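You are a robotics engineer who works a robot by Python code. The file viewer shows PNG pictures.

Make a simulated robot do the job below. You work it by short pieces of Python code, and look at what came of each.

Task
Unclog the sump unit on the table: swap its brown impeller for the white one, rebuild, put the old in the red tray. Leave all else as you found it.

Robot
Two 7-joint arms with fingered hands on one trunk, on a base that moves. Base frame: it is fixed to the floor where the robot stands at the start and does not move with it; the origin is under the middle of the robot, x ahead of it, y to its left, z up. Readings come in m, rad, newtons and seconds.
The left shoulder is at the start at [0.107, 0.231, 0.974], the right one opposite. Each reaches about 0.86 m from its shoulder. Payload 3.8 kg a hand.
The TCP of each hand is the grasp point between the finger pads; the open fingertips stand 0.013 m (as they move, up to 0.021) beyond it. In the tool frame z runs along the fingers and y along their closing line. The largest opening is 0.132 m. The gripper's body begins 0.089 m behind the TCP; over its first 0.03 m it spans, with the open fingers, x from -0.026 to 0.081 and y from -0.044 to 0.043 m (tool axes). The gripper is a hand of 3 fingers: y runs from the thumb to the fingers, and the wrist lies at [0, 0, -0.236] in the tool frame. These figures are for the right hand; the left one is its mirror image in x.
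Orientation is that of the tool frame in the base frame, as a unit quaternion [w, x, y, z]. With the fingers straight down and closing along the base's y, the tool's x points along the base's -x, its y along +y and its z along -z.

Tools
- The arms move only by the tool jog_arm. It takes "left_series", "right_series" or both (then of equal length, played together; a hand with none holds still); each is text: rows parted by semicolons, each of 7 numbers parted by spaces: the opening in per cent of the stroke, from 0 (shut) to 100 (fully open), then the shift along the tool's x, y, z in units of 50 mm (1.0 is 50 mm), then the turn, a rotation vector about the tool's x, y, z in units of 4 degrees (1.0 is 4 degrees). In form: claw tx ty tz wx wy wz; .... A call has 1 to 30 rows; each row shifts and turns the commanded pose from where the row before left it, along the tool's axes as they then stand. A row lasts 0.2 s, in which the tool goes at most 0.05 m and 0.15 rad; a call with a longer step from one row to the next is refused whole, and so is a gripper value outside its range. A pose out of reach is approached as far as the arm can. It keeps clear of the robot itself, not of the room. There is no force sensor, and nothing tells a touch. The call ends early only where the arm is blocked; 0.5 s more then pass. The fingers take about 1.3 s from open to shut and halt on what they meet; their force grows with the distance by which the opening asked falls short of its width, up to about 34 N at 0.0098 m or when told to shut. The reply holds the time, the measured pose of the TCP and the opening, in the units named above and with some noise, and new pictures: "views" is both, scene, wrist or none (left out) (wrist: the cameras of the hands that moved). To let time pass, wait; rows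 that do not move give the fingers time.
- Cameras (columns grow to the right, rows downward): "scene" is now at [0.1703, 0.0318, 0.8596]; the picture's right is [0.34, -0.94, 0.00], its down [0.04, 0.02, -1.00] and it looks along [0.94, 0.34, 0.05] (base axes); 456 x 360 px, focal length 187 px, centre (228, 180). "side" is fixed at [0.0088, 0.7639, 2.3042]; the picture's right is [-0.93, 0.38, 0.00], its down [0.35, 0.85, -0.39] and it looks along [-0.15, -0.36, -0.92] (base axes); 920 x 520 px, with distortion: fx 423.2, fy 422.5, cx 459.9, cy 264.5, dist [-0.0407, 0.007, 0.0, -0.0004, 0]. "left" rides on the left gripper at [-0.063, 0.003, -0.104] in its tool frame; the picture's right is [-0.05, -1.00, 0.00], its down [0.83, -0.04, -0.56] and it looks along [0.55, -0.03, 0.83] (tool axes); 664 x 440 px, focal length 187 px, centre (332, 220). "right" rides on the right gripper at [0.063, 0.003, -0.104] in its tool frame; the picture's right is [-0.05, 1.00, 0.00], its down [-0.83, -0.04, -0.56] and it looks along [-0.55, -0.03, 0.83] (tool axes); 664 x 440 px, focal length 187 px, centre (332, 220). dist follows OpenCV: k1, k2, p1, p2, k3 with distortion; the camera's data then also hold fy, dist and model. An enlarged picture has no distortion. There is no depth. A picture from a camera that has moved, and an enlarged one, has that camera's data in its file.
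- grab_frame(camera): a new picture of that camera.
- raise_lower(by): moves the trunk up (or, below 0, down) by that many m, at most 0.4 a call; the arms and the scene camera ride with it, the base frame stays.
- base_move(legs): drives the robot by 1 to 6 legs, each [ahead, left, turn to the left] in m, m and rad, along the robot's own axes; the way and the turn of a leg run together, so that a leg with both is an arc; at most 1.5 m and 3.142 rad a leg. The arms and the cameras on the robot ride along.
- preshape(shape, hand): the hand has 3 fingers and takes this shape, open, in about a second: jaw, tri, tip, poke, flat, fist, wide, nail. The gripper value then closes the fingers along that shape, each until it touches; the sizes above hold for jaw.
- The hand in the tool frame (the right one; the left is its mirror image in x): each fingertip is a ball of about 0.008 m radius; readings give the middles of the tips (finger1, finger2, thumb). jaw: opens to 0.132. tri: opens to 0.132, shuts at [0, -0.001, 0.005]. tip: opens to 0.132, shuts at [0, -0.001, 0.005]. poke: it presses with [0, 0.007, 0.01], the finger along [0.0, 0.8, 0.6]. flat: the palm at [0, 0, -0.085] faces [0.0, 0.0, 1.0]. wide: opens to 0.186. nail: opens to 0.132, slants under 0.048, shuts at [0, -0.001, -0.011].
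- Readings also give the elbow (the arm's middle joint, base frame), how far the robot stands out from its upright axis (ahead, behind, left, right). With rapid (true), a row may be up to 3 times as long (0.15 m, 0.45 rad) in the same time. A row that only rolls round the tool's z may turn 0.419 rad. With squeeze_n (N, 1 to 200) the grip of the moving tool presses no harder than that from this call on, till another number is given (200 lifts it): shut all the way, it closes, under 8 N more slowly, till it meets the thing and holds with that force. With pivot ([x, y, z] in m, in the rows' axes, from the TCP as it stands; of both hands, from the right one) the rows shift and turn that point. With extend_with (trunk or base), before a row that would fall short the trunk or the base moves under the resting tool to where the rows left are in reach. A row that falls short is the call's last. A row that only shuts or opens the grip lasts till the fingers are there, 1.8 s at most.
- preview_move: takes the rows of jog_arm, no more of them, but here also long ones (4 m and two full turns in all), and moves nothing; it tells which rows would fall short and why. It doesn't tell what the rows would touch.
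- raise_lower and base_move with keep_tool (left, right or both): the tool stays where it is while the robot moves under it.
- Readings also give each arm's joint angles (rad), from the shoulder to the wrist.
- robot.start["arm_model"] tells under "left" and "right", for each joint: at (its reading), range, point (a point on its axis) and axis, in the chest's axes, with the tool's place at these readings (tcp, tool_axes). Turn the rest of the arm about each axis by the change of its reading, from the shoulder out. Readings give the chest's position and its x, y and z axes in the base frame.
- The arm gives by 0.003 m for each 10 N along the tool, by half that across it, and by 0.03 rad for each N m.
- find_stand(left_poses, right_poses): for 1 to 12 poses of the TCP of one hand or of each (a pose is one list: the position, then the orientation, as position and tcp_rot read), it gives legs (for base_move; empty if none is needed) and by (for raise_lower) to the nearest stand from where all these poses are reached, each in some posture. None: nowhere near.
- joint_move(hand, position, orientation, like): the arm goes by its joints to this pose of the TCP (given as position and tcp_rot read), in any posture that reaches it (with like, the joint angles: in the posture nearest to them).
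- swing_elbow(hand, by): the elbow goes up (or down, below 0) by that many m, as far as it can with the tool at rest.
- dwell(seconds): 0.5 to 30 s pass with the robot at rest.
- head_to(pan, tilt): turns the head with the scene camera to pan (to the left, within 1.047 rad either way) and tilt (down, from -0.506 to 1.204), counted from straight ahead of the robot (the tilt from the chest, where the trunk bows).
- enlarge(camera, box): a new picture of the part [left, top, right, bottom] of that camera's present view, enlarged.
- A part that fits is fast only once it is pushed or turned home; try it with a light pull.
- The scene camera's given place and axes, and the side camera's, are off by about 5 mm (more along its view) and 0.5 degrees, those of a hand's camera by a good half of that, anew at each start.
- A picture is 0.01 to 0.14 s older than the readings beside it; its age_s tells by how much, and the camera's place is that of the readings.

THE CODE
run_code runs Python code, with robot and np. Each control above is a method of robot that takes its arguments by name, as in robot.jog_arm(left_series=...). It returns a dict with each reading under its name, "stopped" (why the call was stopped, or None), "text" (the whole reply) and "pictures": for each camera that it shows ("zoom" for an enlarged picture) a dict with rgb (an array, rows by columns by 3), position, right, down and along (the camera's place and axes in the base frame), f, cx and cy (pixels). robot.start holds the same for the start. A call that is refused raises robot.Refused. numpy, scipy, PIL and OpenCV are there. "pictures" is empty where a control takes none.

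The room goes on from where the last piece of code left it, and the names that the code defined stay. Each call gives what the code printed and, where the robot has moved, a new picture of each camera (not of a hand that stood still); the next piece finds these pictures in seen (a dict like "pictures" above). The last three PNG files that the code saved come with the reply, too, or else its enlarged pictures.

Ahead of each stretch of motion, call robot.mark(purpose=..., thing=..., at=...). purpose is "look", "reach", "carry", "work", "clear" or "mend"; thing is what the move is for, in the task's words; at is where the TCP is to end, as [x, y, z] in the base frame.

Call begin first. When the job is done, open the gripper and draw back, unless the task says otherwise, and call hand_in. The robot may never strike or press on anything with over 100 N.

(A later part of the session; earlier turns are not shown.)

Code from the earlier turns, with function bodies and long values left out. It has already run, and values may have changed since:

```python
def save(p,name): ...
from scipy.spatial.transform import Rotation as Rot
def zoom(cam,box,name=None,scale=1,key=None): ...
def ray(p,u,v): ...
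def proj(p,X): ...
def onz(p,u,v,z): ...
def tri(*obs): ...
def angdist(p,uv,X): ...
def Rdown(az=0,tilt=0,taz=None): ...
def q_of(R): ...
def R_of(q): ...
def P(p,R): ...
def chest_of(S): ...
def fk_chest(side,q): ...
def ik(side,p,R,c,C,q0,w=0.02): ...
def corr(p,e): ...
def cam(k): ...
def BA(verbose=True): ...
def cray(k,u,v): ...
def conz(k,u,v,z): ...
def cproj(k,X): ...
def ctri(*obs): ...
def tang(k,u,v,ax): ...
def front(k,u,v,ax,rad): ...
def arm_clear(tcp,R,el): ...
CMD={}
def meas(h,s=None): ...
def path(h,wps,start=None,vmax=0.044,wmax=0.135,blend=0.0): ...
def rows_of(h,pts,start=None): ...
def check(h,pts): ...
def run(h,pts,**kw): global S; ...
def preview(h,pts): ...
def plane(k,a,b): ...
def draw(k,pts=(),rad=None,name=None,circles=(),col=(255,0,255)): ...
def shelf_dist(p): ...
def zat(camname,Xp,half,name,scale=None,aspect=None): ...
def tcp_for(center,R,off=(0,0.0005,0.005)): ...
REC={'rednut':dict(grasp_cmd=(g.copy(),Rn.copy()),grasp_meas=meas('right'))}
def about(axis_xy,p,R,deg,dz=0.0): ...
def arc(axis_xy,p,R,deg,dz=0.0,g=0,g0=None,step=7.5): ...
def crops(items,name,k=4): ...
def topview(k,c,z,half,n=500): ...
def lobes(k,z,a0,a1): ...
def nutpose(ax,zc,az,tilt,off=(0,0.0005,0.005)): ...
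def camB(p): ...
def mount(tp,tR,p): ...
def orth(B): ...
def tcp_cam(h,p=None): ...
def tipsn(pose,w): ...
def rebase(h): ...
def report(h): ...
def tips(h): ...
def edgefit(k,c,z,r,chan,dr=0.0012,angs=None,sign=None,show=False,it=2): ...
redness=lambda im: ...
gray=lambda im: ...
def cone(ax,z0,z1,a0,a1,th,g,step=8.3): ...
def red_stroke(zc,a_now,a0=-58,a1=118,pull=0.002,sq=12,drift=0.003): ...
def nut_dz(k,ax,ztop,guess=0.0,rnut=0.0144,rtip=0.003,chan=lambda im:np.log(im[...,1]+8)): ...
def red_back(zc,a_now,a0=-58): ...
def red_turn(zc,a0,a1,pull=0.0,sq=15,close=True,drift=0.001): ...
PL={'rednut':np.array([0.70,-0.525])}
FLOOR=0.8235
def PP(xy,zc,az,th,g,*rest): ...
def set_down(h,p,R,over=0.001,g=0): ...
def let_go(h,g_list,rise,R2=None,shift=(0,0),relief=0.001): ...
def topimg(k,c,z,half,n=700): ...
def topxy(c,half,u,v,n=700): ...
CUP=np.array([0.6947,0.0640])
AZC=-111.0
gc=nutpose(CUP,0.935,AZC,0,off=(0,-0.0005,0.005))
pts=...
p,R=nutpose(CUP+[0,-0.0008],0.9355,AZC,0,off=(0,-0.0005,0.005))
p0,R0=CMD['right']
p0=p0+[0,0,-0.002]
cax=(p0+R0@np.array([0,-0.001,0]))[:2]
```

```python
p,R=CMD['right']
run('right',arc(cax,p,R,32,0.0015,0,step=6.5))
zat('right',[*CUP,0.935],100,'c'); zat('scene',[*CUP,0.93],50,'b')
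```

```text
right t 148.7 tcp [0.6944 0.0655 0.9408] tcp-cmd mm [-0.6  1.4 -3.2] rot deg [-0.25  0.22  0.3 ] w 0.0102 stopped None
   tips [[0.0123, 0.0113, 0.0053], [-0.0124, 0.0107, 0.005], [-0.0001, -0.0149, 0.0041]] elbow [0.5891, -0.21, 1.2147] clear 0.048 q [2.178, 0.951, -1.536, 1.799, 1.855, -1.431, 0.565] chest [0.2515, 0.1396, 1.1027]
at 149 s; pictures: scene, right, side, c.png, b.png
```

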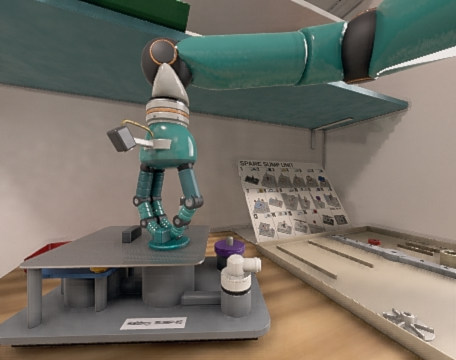

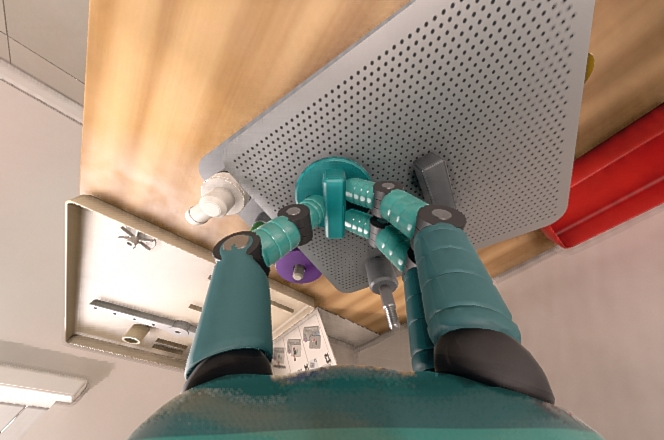

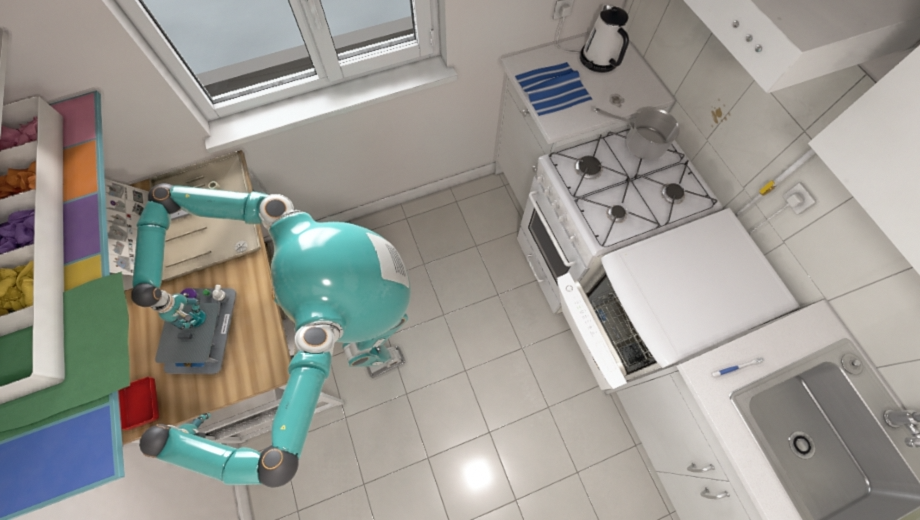

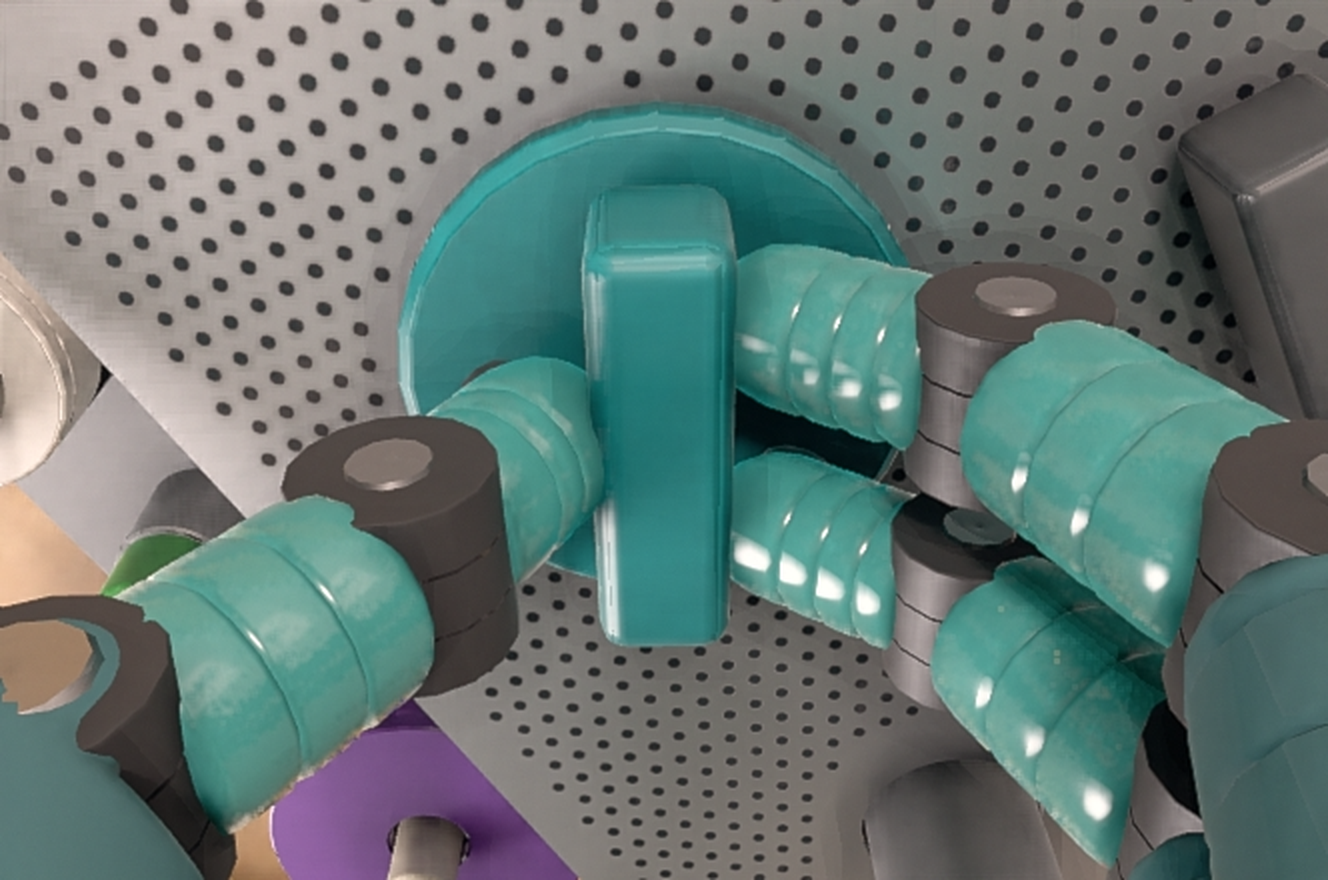

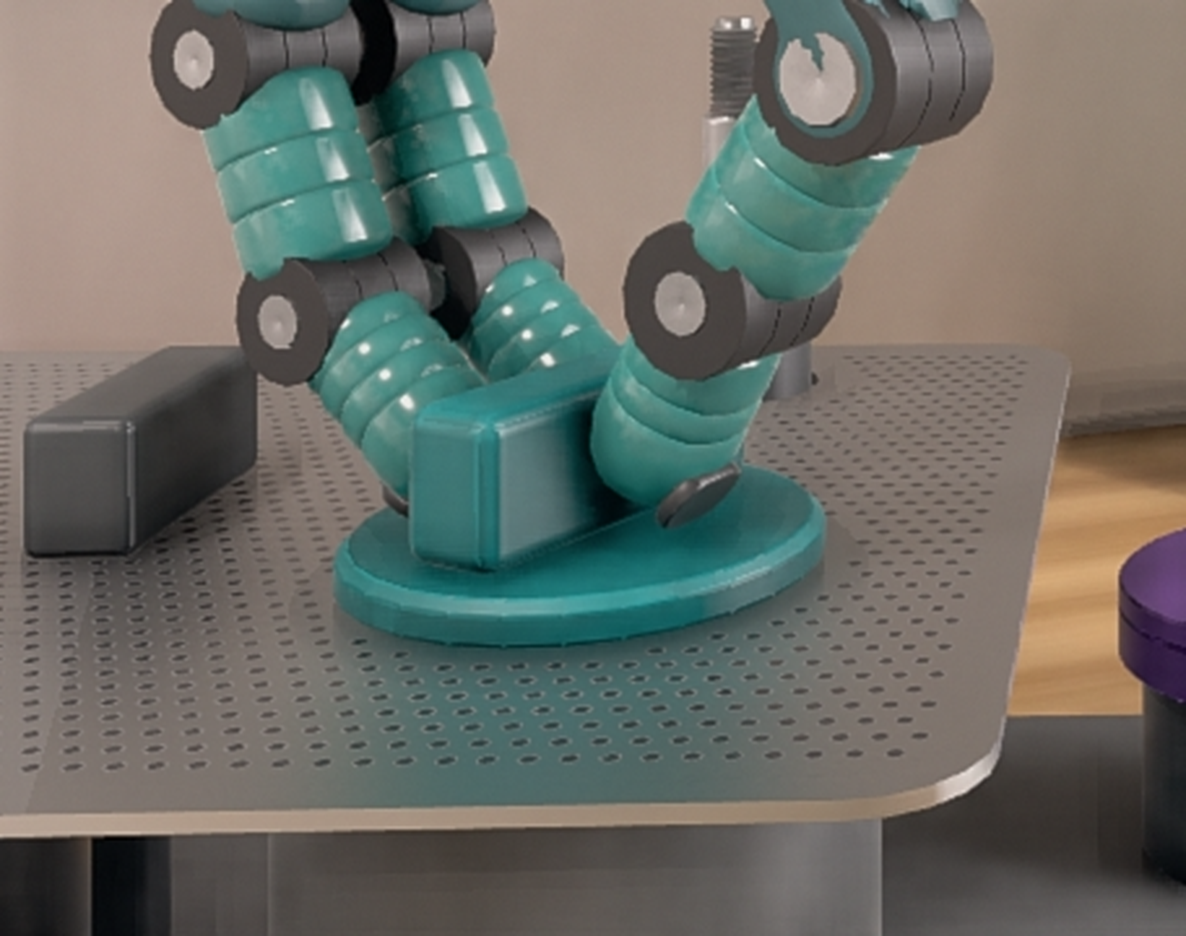

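```python
p,R=CMD['right']
run('right',arc(cax,p,R,33,0.0,0,step=6.6))
zat('right',[*CUP,0.935],100,'c'); zat('scene',[*CUP,0.93],50,'b')
```

```text
right t 150.0 tcp [0.6938 0.0649 0.9415] tcp-cmd mm [-0.7  0.5 -2.5] rot deg [-0.29  0.14 -0.02] w 0.0102 stopped None
   tips [[0.0123, 0.0113, 0.0053], [-0.0124, 0.0107, 0.005], [-0.0001, -0.0149, 0.0041]] elbow [0.5891, -0.2106, 1.2016] clear 0.048 q [2.122, 0.944, -1.478, 1.799, 1.82, -1.464, 0.003] chest [0.2502, 0.1405, 1.1065]
at 150 s; pictures: scene, right, side, c.png, b.png
```

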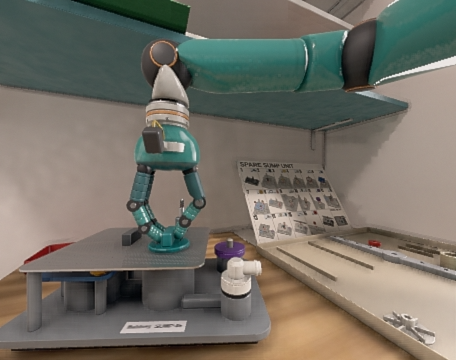

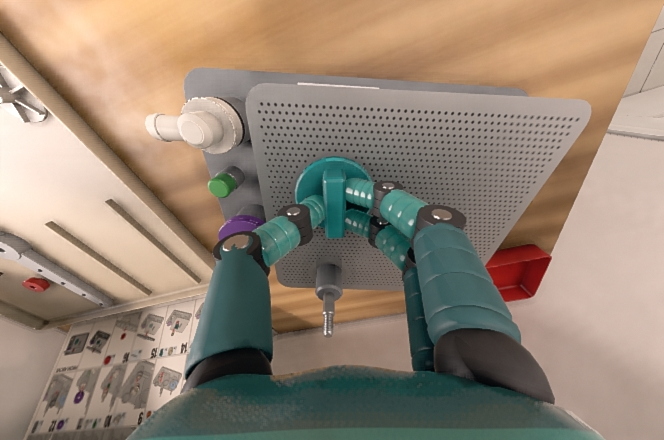

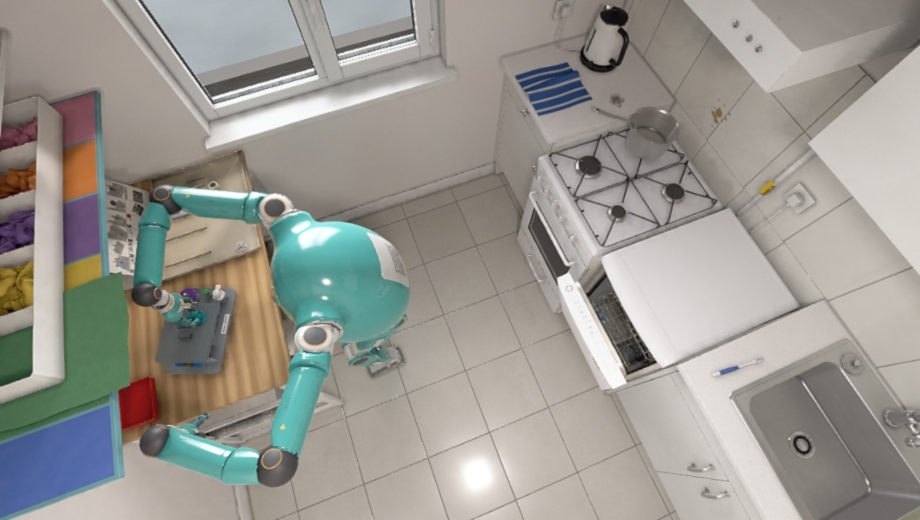

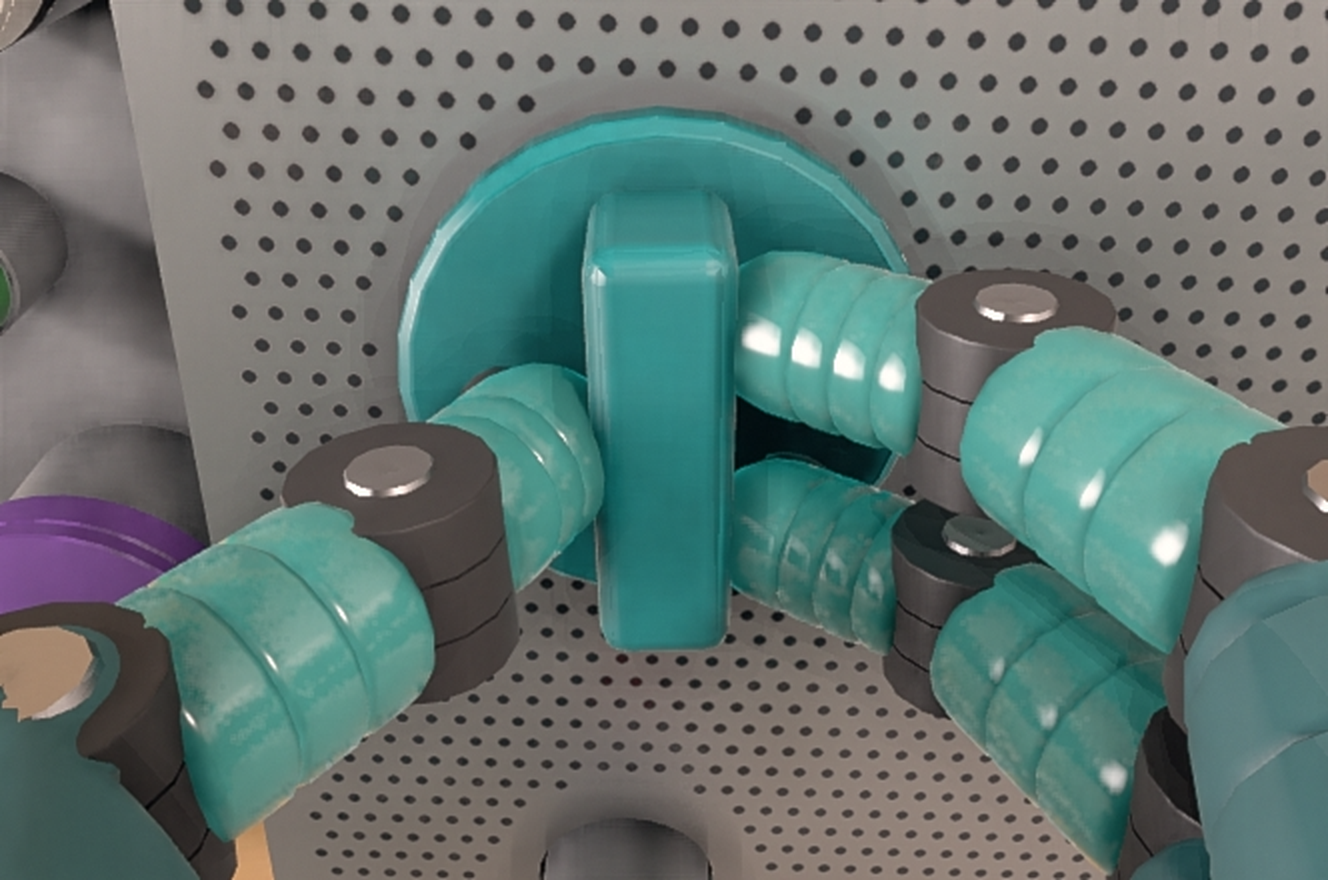

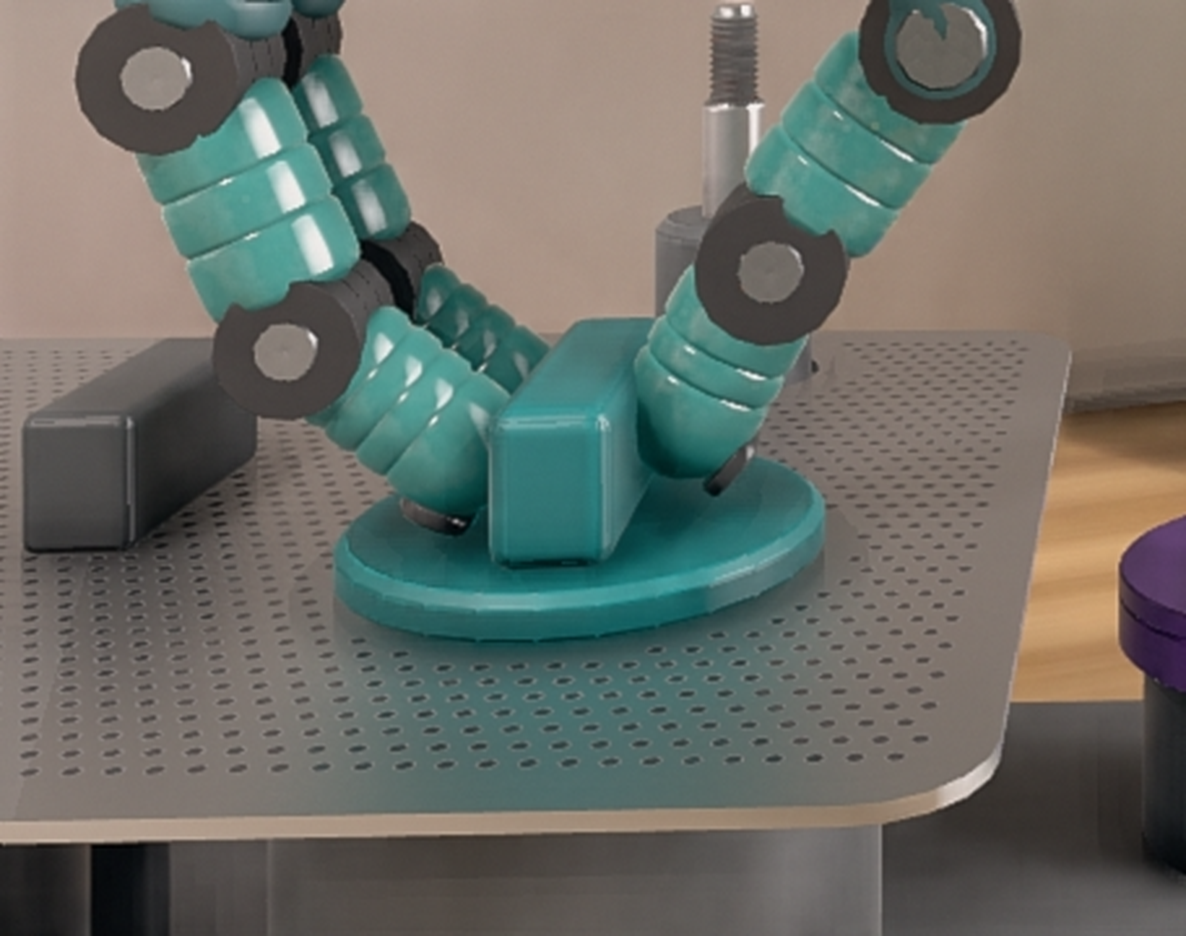

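```python
tot=95
for d in (45,45,35,35):
    p,R=CMD['right']
    run('right',arc(cax,p,R,d,0.000013*d,0,step=8)); tot+=d
    e=(tcp_cam('right')[0]-CMD['right'][0])[2]; print('total',tot,'z err',e)
    if e>-0.0012: break
zat('right',[*CUP,0.935],100,'c'); zat('scene',[*CUP,0.93],50,'b')
```

```text
right t 151.5 tcp [0.6934 0.0641 0.9415] tcp-cmd mm [-0.4 -0.2 -3. ] rot deg [-0.27  0.13 -0.02] w 0.0104 stopped None
   tips [[0.0115, 0.0121, 0.0046], [-0.0124, 0.0107, 0.005], [-0.0001, -0.0149, 0.0041]] elbow [0.588, -0.2143, 1.1916] clear 0.048 q [2.079, 0.942, -1.417, 1.801, 1.794, -1.506, -0.771] chest [0.2498, 0.1406, 1.1068]
total 140 z err -0.003041471866294332
right t 153.0 tcp [0.6942 0.0634 0.944 ] tcp-cmd mm [ 0.9 -0.3 -1.2] rot deg [-0.29  0.23 -0.11] w 0.0101 stopped None
   tips [[0.0115, 0.0121, 0.0046], [-0.0124, 0.0126, 0.0053], [0.0001, -0.0127, 0.0039]] elbow [0.5899, -0.2152, 1.1857] clear 0.046 q [2.051, 0.942, -1.367, 1.799, 1.78, -1.543, -1.555] chest [0.2497, 0.1397, 1.1048]
total 185 z err -0.001152689913675009
at 153 s; pictures: scene, right, side, c.png, b.png
```

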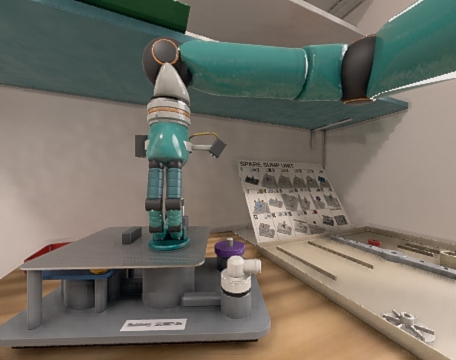

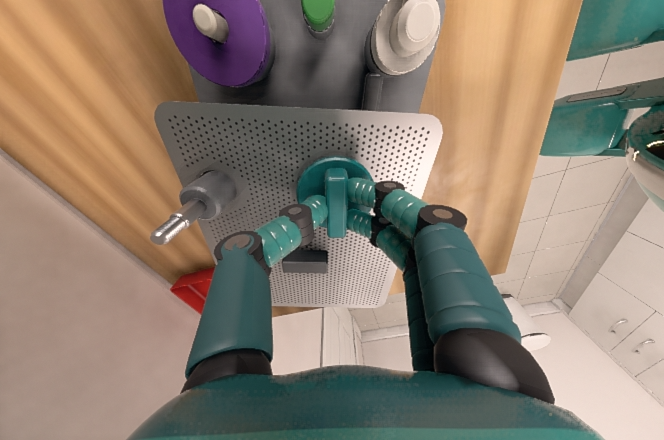

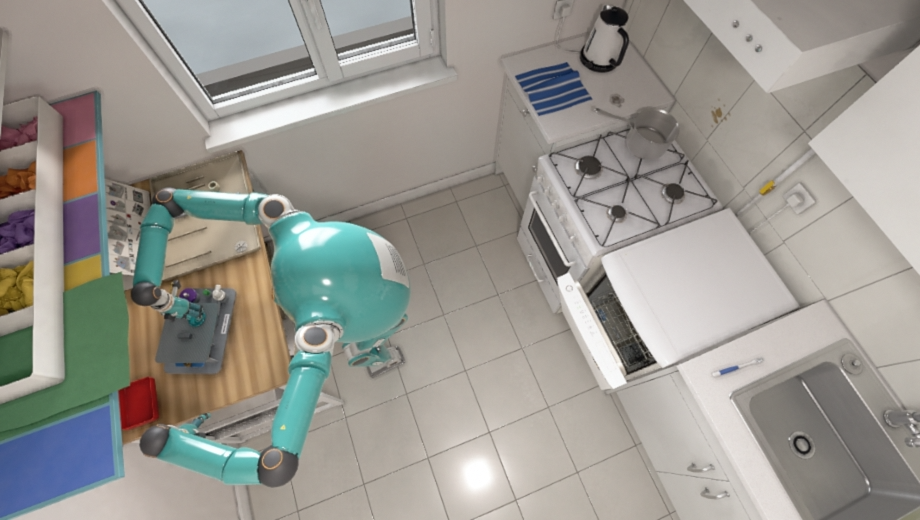

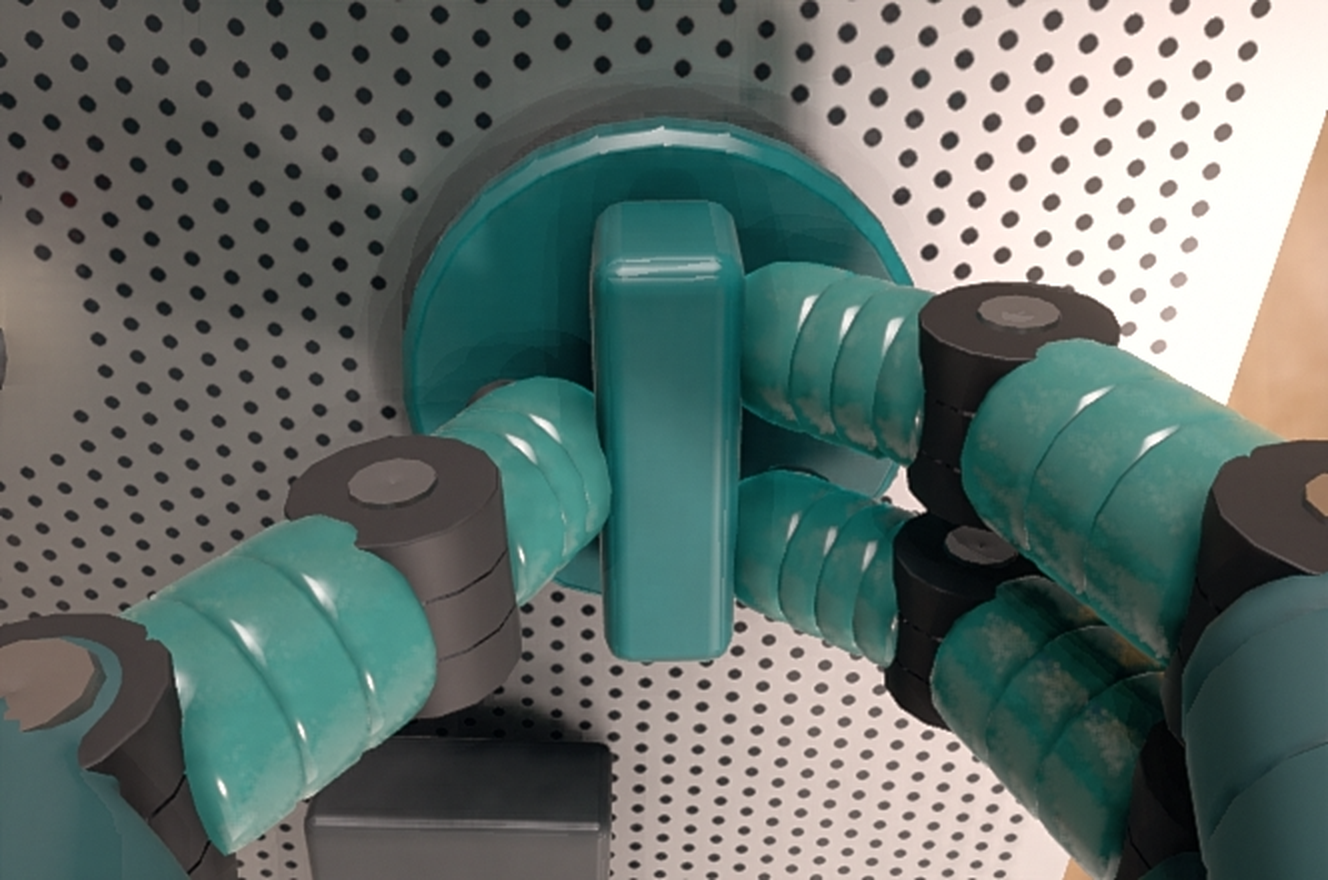

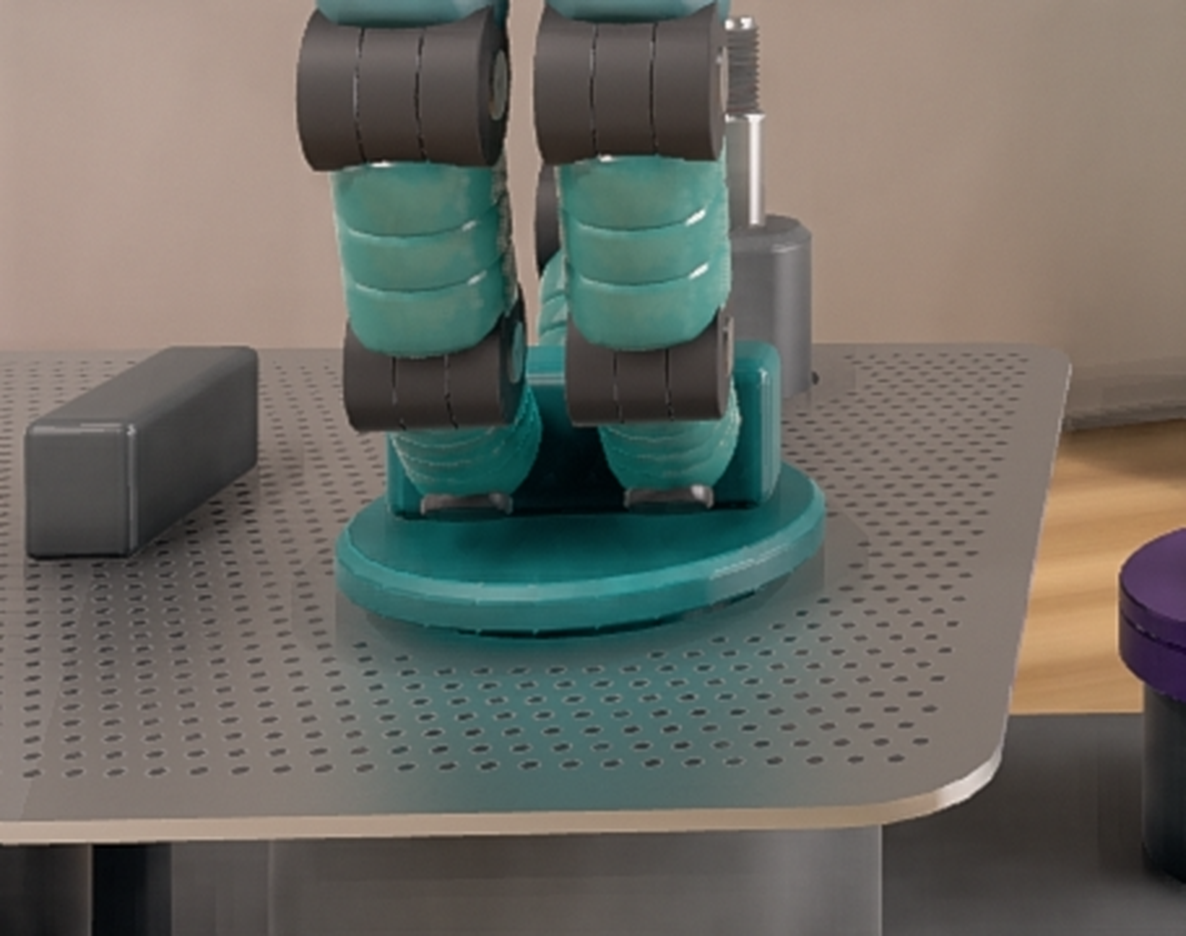

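```python
p,R=CMD['right']
run('right',arc(cax,p,R,15,0.003,0,step=8)); tot+=15
zat('scene',[*CUP,0.93],50,'b')
```

```text
right t 153.9 tcp [0.6946 0.065  0.9492] tcp-cmd mm [1.4 1.6 1. ] rot deg [-0.31 -0.23  0.37] w 0.0101 stopped None
   tips [[0.0115, 0.0121, 0.0046], [-0.0124, 0.0126, 0.0053], [0.0001, -0.0127, 0.0039]] elbow [0.5902, -0.2143, 1.1861] clear 0.042 q [2.047, 0.939, -1.358, 1.799, 1.775, -1.548, -1.82] chest [0.2497, 0.1401, 1.1068]
at 154 s; pictures: scene, right, side, b.png
```

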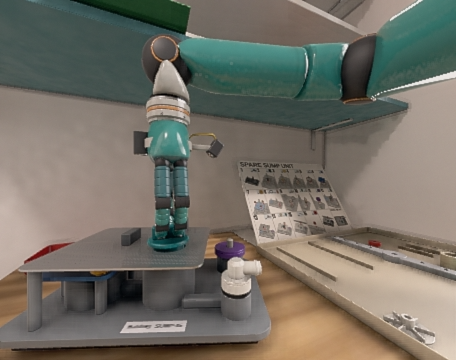

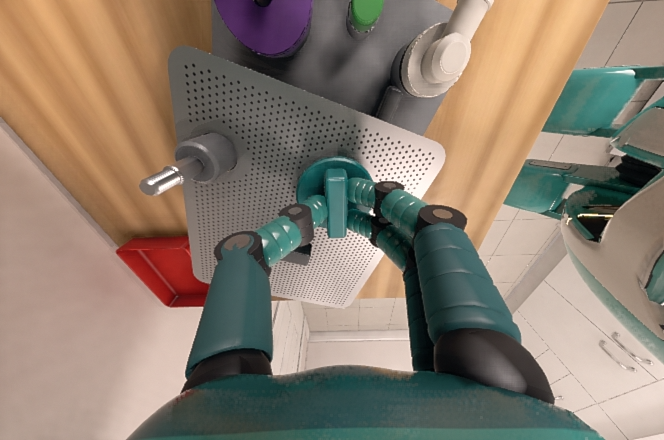

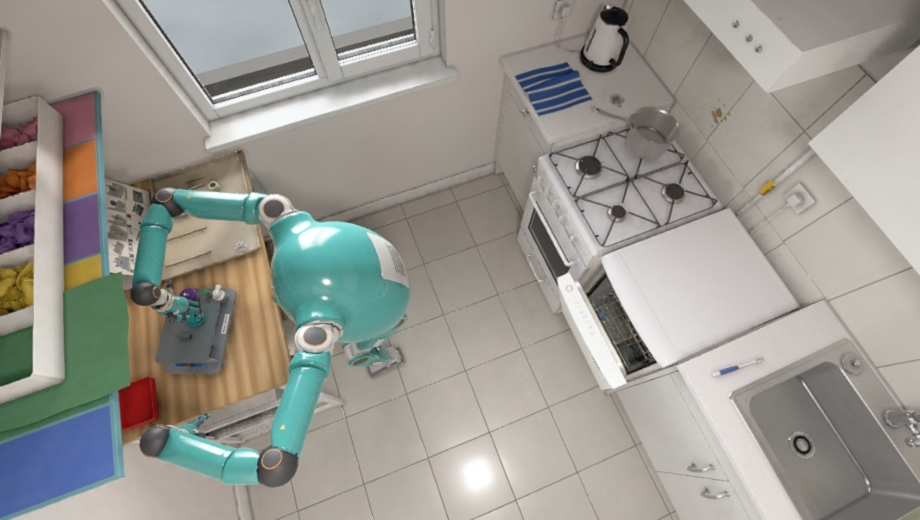

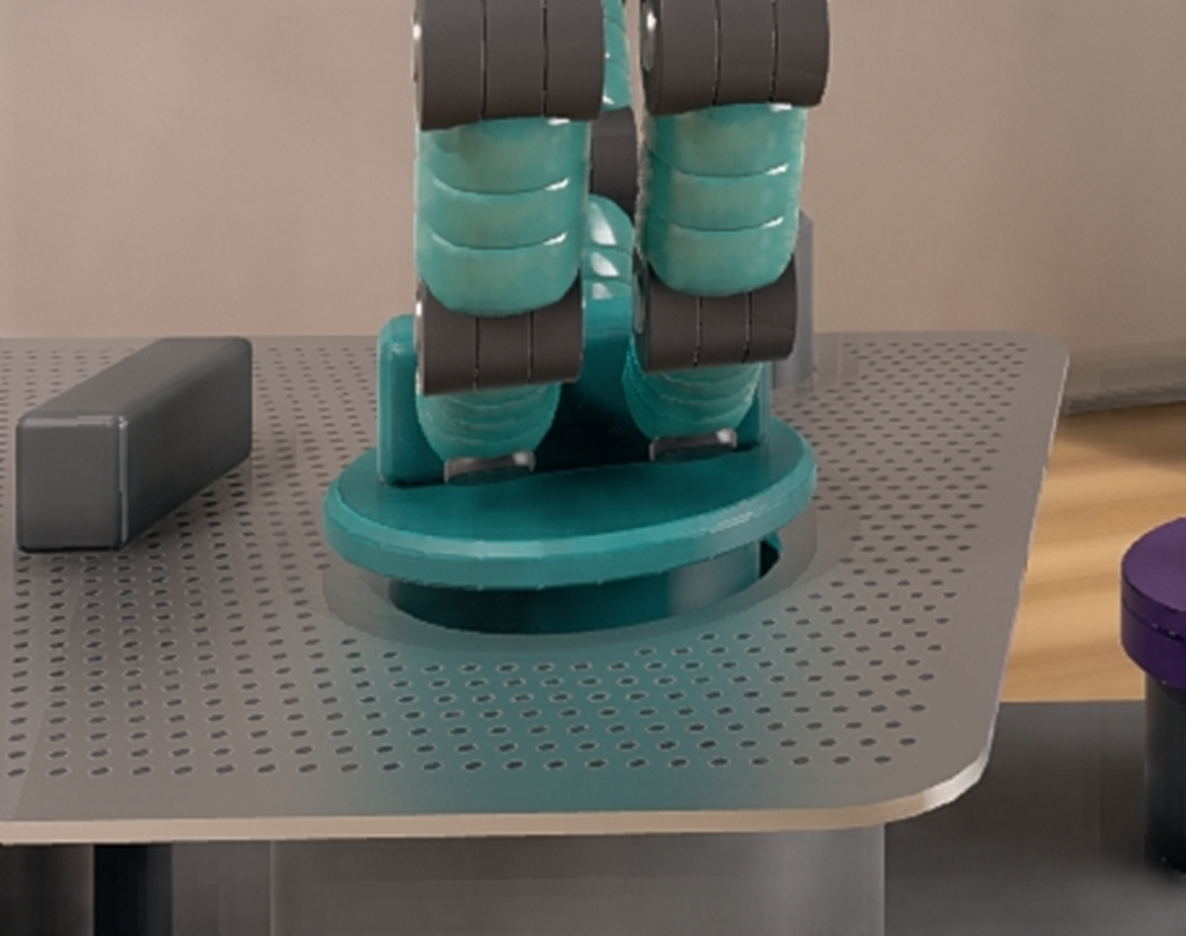

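```python
REC['cup']['free']=tcp_cam('right')
PL['cup']=np.array([0.515,-0.545])
robot.mark(purpose='carry',thing='teal filter cup of the sump unit',at=[*PL['cup'],0.89])
p,R=CMD['right']
pts=path('right',[(p+[0,-0.001,0.010],R,0,0.005),(p+[0,-0.001,0.036],R,0,0.013)])
check('right',pts); run('right',pts)
zat('scene',[*CUP,0.945],50,'b')
```

```text
rows 5 shelf clearance 0.011 at row 4 ik err 0.0000 q [ 2.1   0.95 -1.32  1.77  1.84 -1.61 -1.83] elbow [ 0.585 -0.216  1.202]
right t 155.3 tcp [0.6941 0.0642 0.9843] tcp-cmd mm [0.8 1.8 0.1] rot deg [-0.11 -0.22  0.28] w 0.0101 stopped None
   tips [[0.0115, 0.0121, 0.0046], [-0.0124, 0.0126, 0.0053], [0.0001, -0.0127, 0.0039]] elbow [0.5867, -0.2125, 1.1993] clear 0.011 q [2.094, 0.946, -1.316, 1.768, 1.827, -1.613, -1.833] chest [0.2498, 0.14, 1.1068]
at 155 s; pictures: scene, right, side, b.png
```

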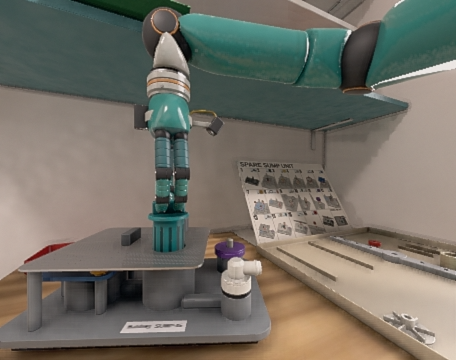

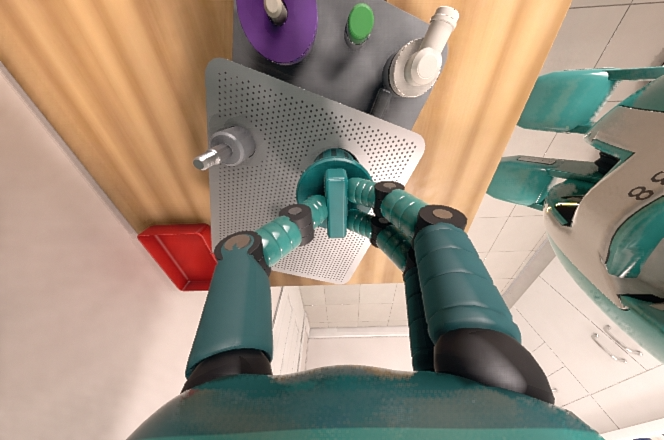

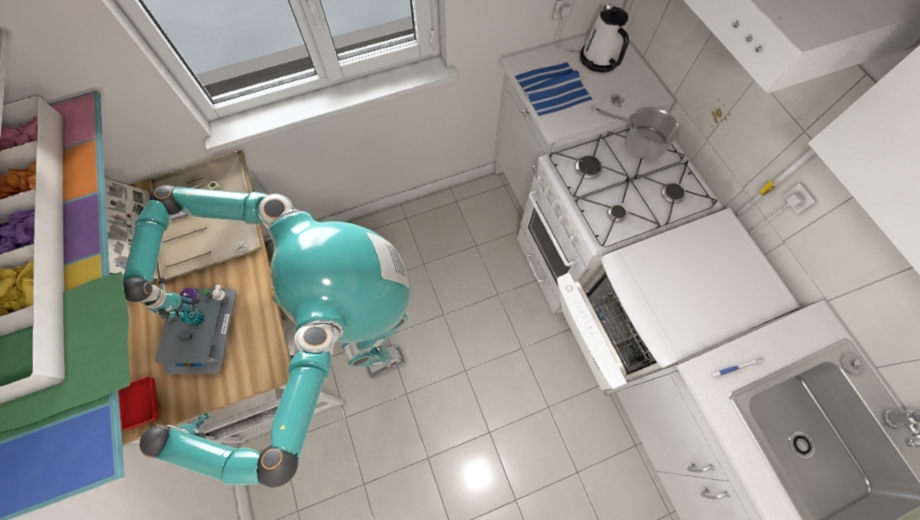

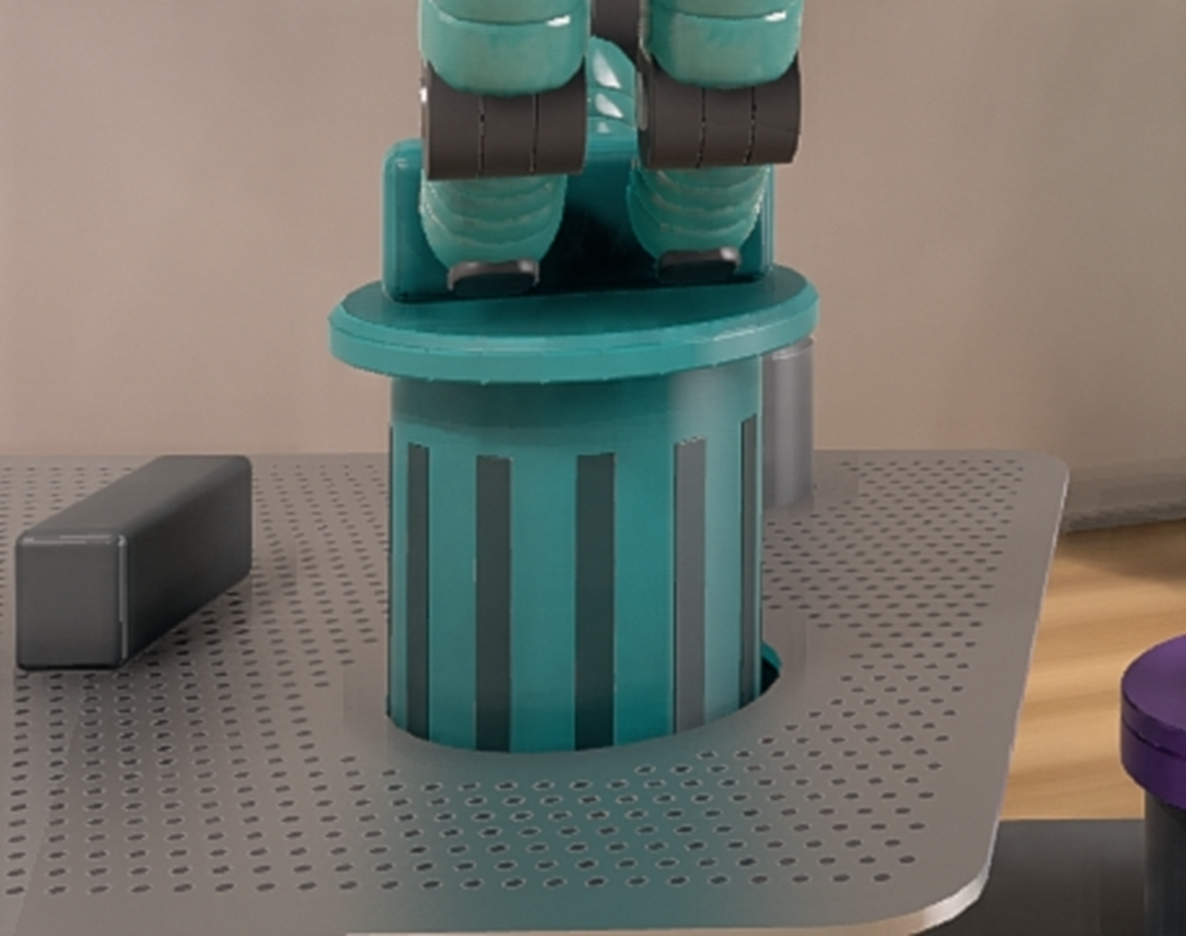

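```python
def lean(p,R,piv,deg,h,az=0):
    "lift by h, then lean the top back (toward -(cos az, sin az)) about piv"
    ax=np.array([np.sin(np.radians(az)),-np.cos(np.radians(az)),0]); Q=Rot.from_rotvec(ax*np.radians(deg)).as_matrix()
    return np.array(piv)+Q@(p+[0,0,h]-np.array(piv)),Q@R
p,R=CMD['right']; p=p+[0,-0.0008,0]; piv=[*CUP,0.9185]; piv=np.array([p[0],p[1],0.9185])
pts=[(*lean(p,R,piv,d,h),0) for d,h in [(1.7,0.004),(3.5,0.008),(5.3,0.012),(7,0.016),(8,0.020)]]
check('right',pts); run('right',pts)
zat('scene',[*CUP,0.955],55,'b')
```

```text
rows 5 shelf clearance 0.006 at row 1 ik err 0.0001 q [ 2.14  1.01 -1.3   1.93  1.76 -1.59 -1.71] elbow [ 0.575 -0.228  1.217]
right t 156.7 tcp [0.6835 0.0623 1.0014] tcp-cmd mm [ 2.2  0.7 -1.9] rot deg [-0.09 -0.16  0.32] w 0.0101 stopped None
   tips [[0.0115, 0.0121, 0.0046], [-0.0124, 0.0126, 0.0053], [0.0001, -0.0127, 0.0039]] elbow [0.5771, -0.2291, 1.214] clear 0.015 q [2.15, 1.004, -1.307, 1.929, 1.759, -1.58, -1.719] chest [0.2509, 0.1391, 1.1057]
at 157 s; pictures: scene, right, side, b.png
```

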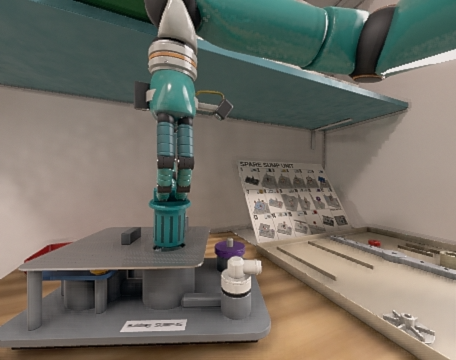

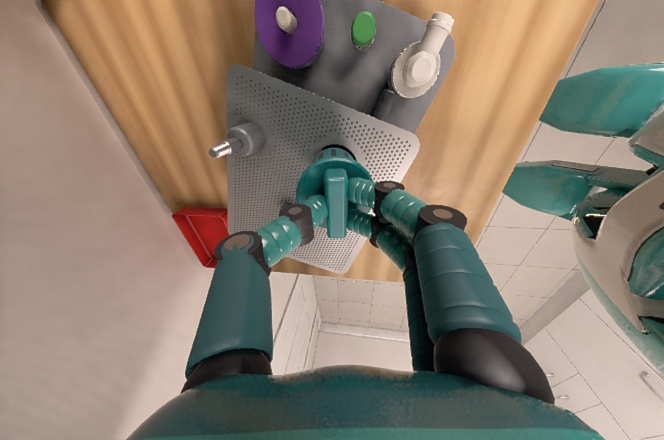

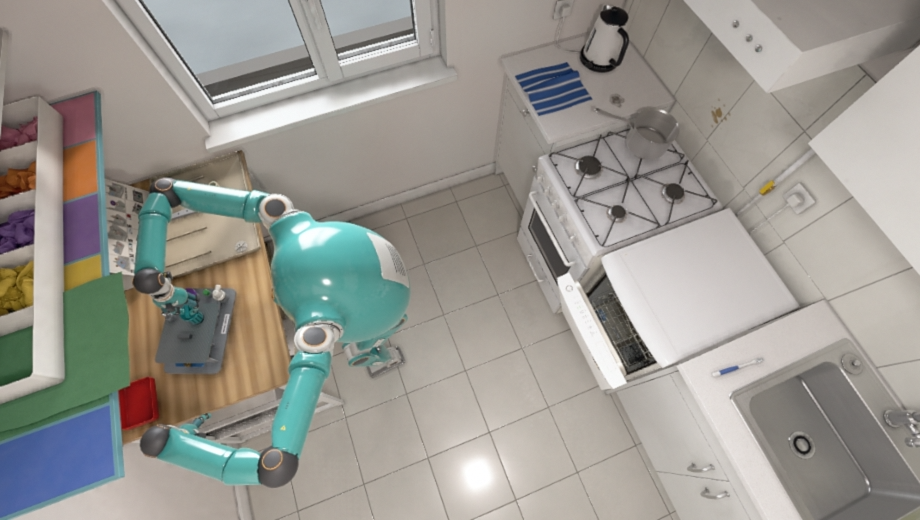

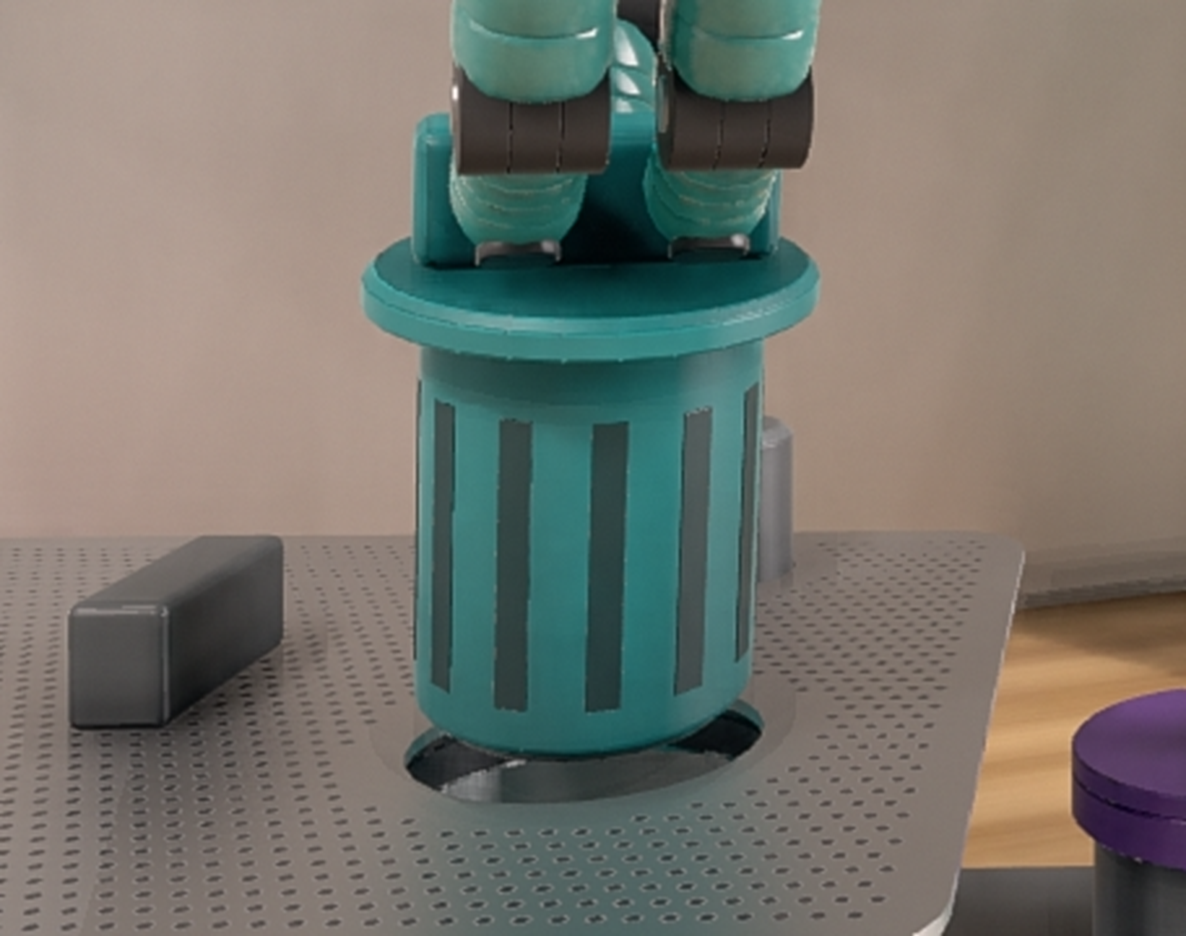

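```python
p,R=tcp_cam('right')
for L_ in (0.072,0.074,0.076,0.078):
    c_=p+R[:,2]*L_; t=np.linspace(0,2*np.pi,90); uv=cproj('b',c_+0.020*(np.outer(np.cos(t),R[:,0])+np.outer(np.sin(t),R[:,1]))); print(L_,uv[:,1].max())
c_=p+R[:,2]*0.0215; uv=cproj('b',c_+0.029*(np.outer(np.cos(t),R[:,0])+np.outer(np.sin(t),R[:,1]))); print('disc bottom',uv[:,1].max(),uv[:,0].min(),uv[:,0].max())
PL['cup']=np.array([0.52,-0.525])
p,R=CMD['right']
pf,Rf=nutpose(PL['cup'],FLOOR+0.070,0,0,off=(0,0,0.005))
pts=path('right',[(p+[-0.012,-0.02,0.006],R,0,0.02),([0.65,-0.10,1.0],Rdown(62,0),0),([0.59,-0.32,0.97],Rdown(30,0),0),(pf+[0.008,0.03,0.04],Rf,0),(pf+[0,0,0.012],Rf,0,0.02)])
check('right',pts); preview('right',pts)
```

```text
0.072 718.6344164110167
0.074 733.4617789951662
0.076 748.2587799738811
0.078 763.0255125077857
disc bottom 355.46567040834657 378.60086456101885 834.0273537139251
rows 20 shelf clearance 0.018 at row 0 ik err 0.0000 q [ 1.76  2.22 -1.72  1.55  1.92 -1.32 -1.91] elbow [ 0.255 -0.402  1.21 ]
every row is in reach
right fingertips at the last pose, as now bent (base frame): [[0.511, -0.514, 0.905], [0.535, -0.513, 0.906], [0.523, -0.539, 0.907]]
at 157 s; pictures: scene, side
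```

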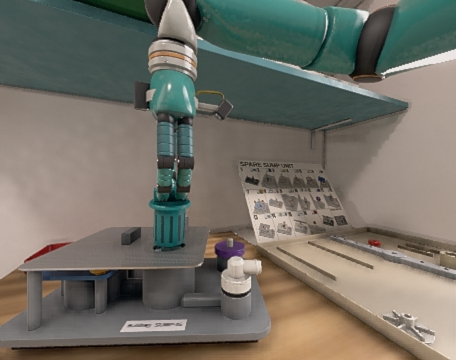

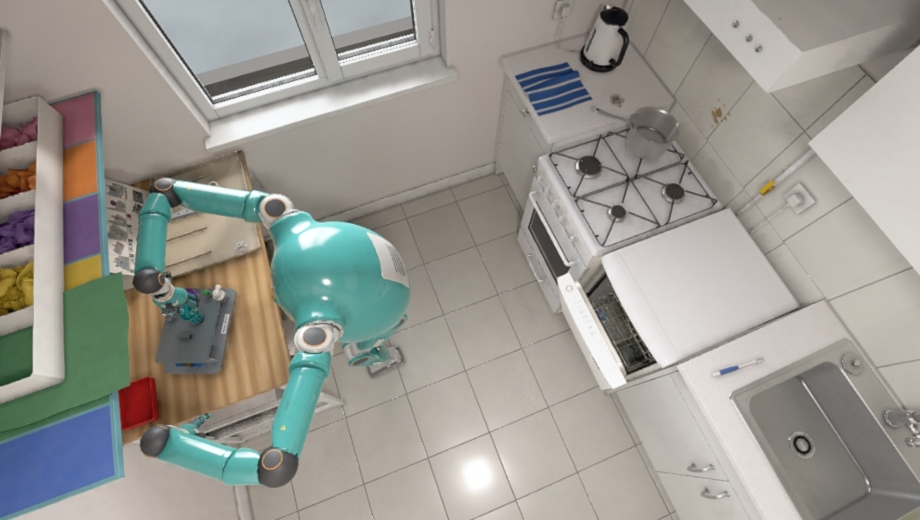

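```python
CUPL=0.0763
pf,Rf=nutpose(PL['cup'],FLOOR+CUPL-0.005,0,0,off=(0,0,0.005))
pts=path('right',[(p+[-0.012,-0.02,0.006],R,0,0.02),([0.65,-0.10,1.0],Rdown(62,0),0),([0.59,-0.32,0.97],Rdown(30,0),0),(pf+[0.008,0.03,0.04],Rf,0),(pf+[0,0,0.010],Rf,0,0.02)])
run('right',pts)
set_down('right',pf,Rf,over=0.0015)
zoom('right',[200,60,480,290],'a',2)
```

```text
right t 161.0 tcp [ 0.5227 -0.524   0.9119] tcp-cmd mm [2.7 1.  2.1] rot deg [0.1  0.04 0.07] w 0.0101 stopped None
   tips [[0.0115, 0.0121, 0.0046], [-0.0124, 0.0126, 0.0053], [0.0001, -0.0127, 0.0039]] elbow [0.2567, -0.402, 1.2067] clear 0.194 q [1.772, 2.208, -1.723, 1.545, 1.922, -1.326, -1.911] chest [0.2507, 0.1404, 1.1043]
right t 162.2 tcp [ 0.5208 -0.5262  0.9008] tcp-cmd mm [ 0.8 -1.2  2.5] rot deg [-0.05 -0.24 -0.02] w 0.0103 stopped None
   tips [[0.0115, 0.0121, 0.0046], [-0.0122, 0.0107, 0.0057], [0.0001, -0.0127, 0.0039]] elbow [0.2578, -0.4007, 1.2058] clear 0.201 q [1.763, 2.204, -1.749, 1.541, 1.93, -1.29, -1.923] chest [0.2502, 0.1395, 1.1047]
at 162 s; pictures: scene, right, side, a.png
```

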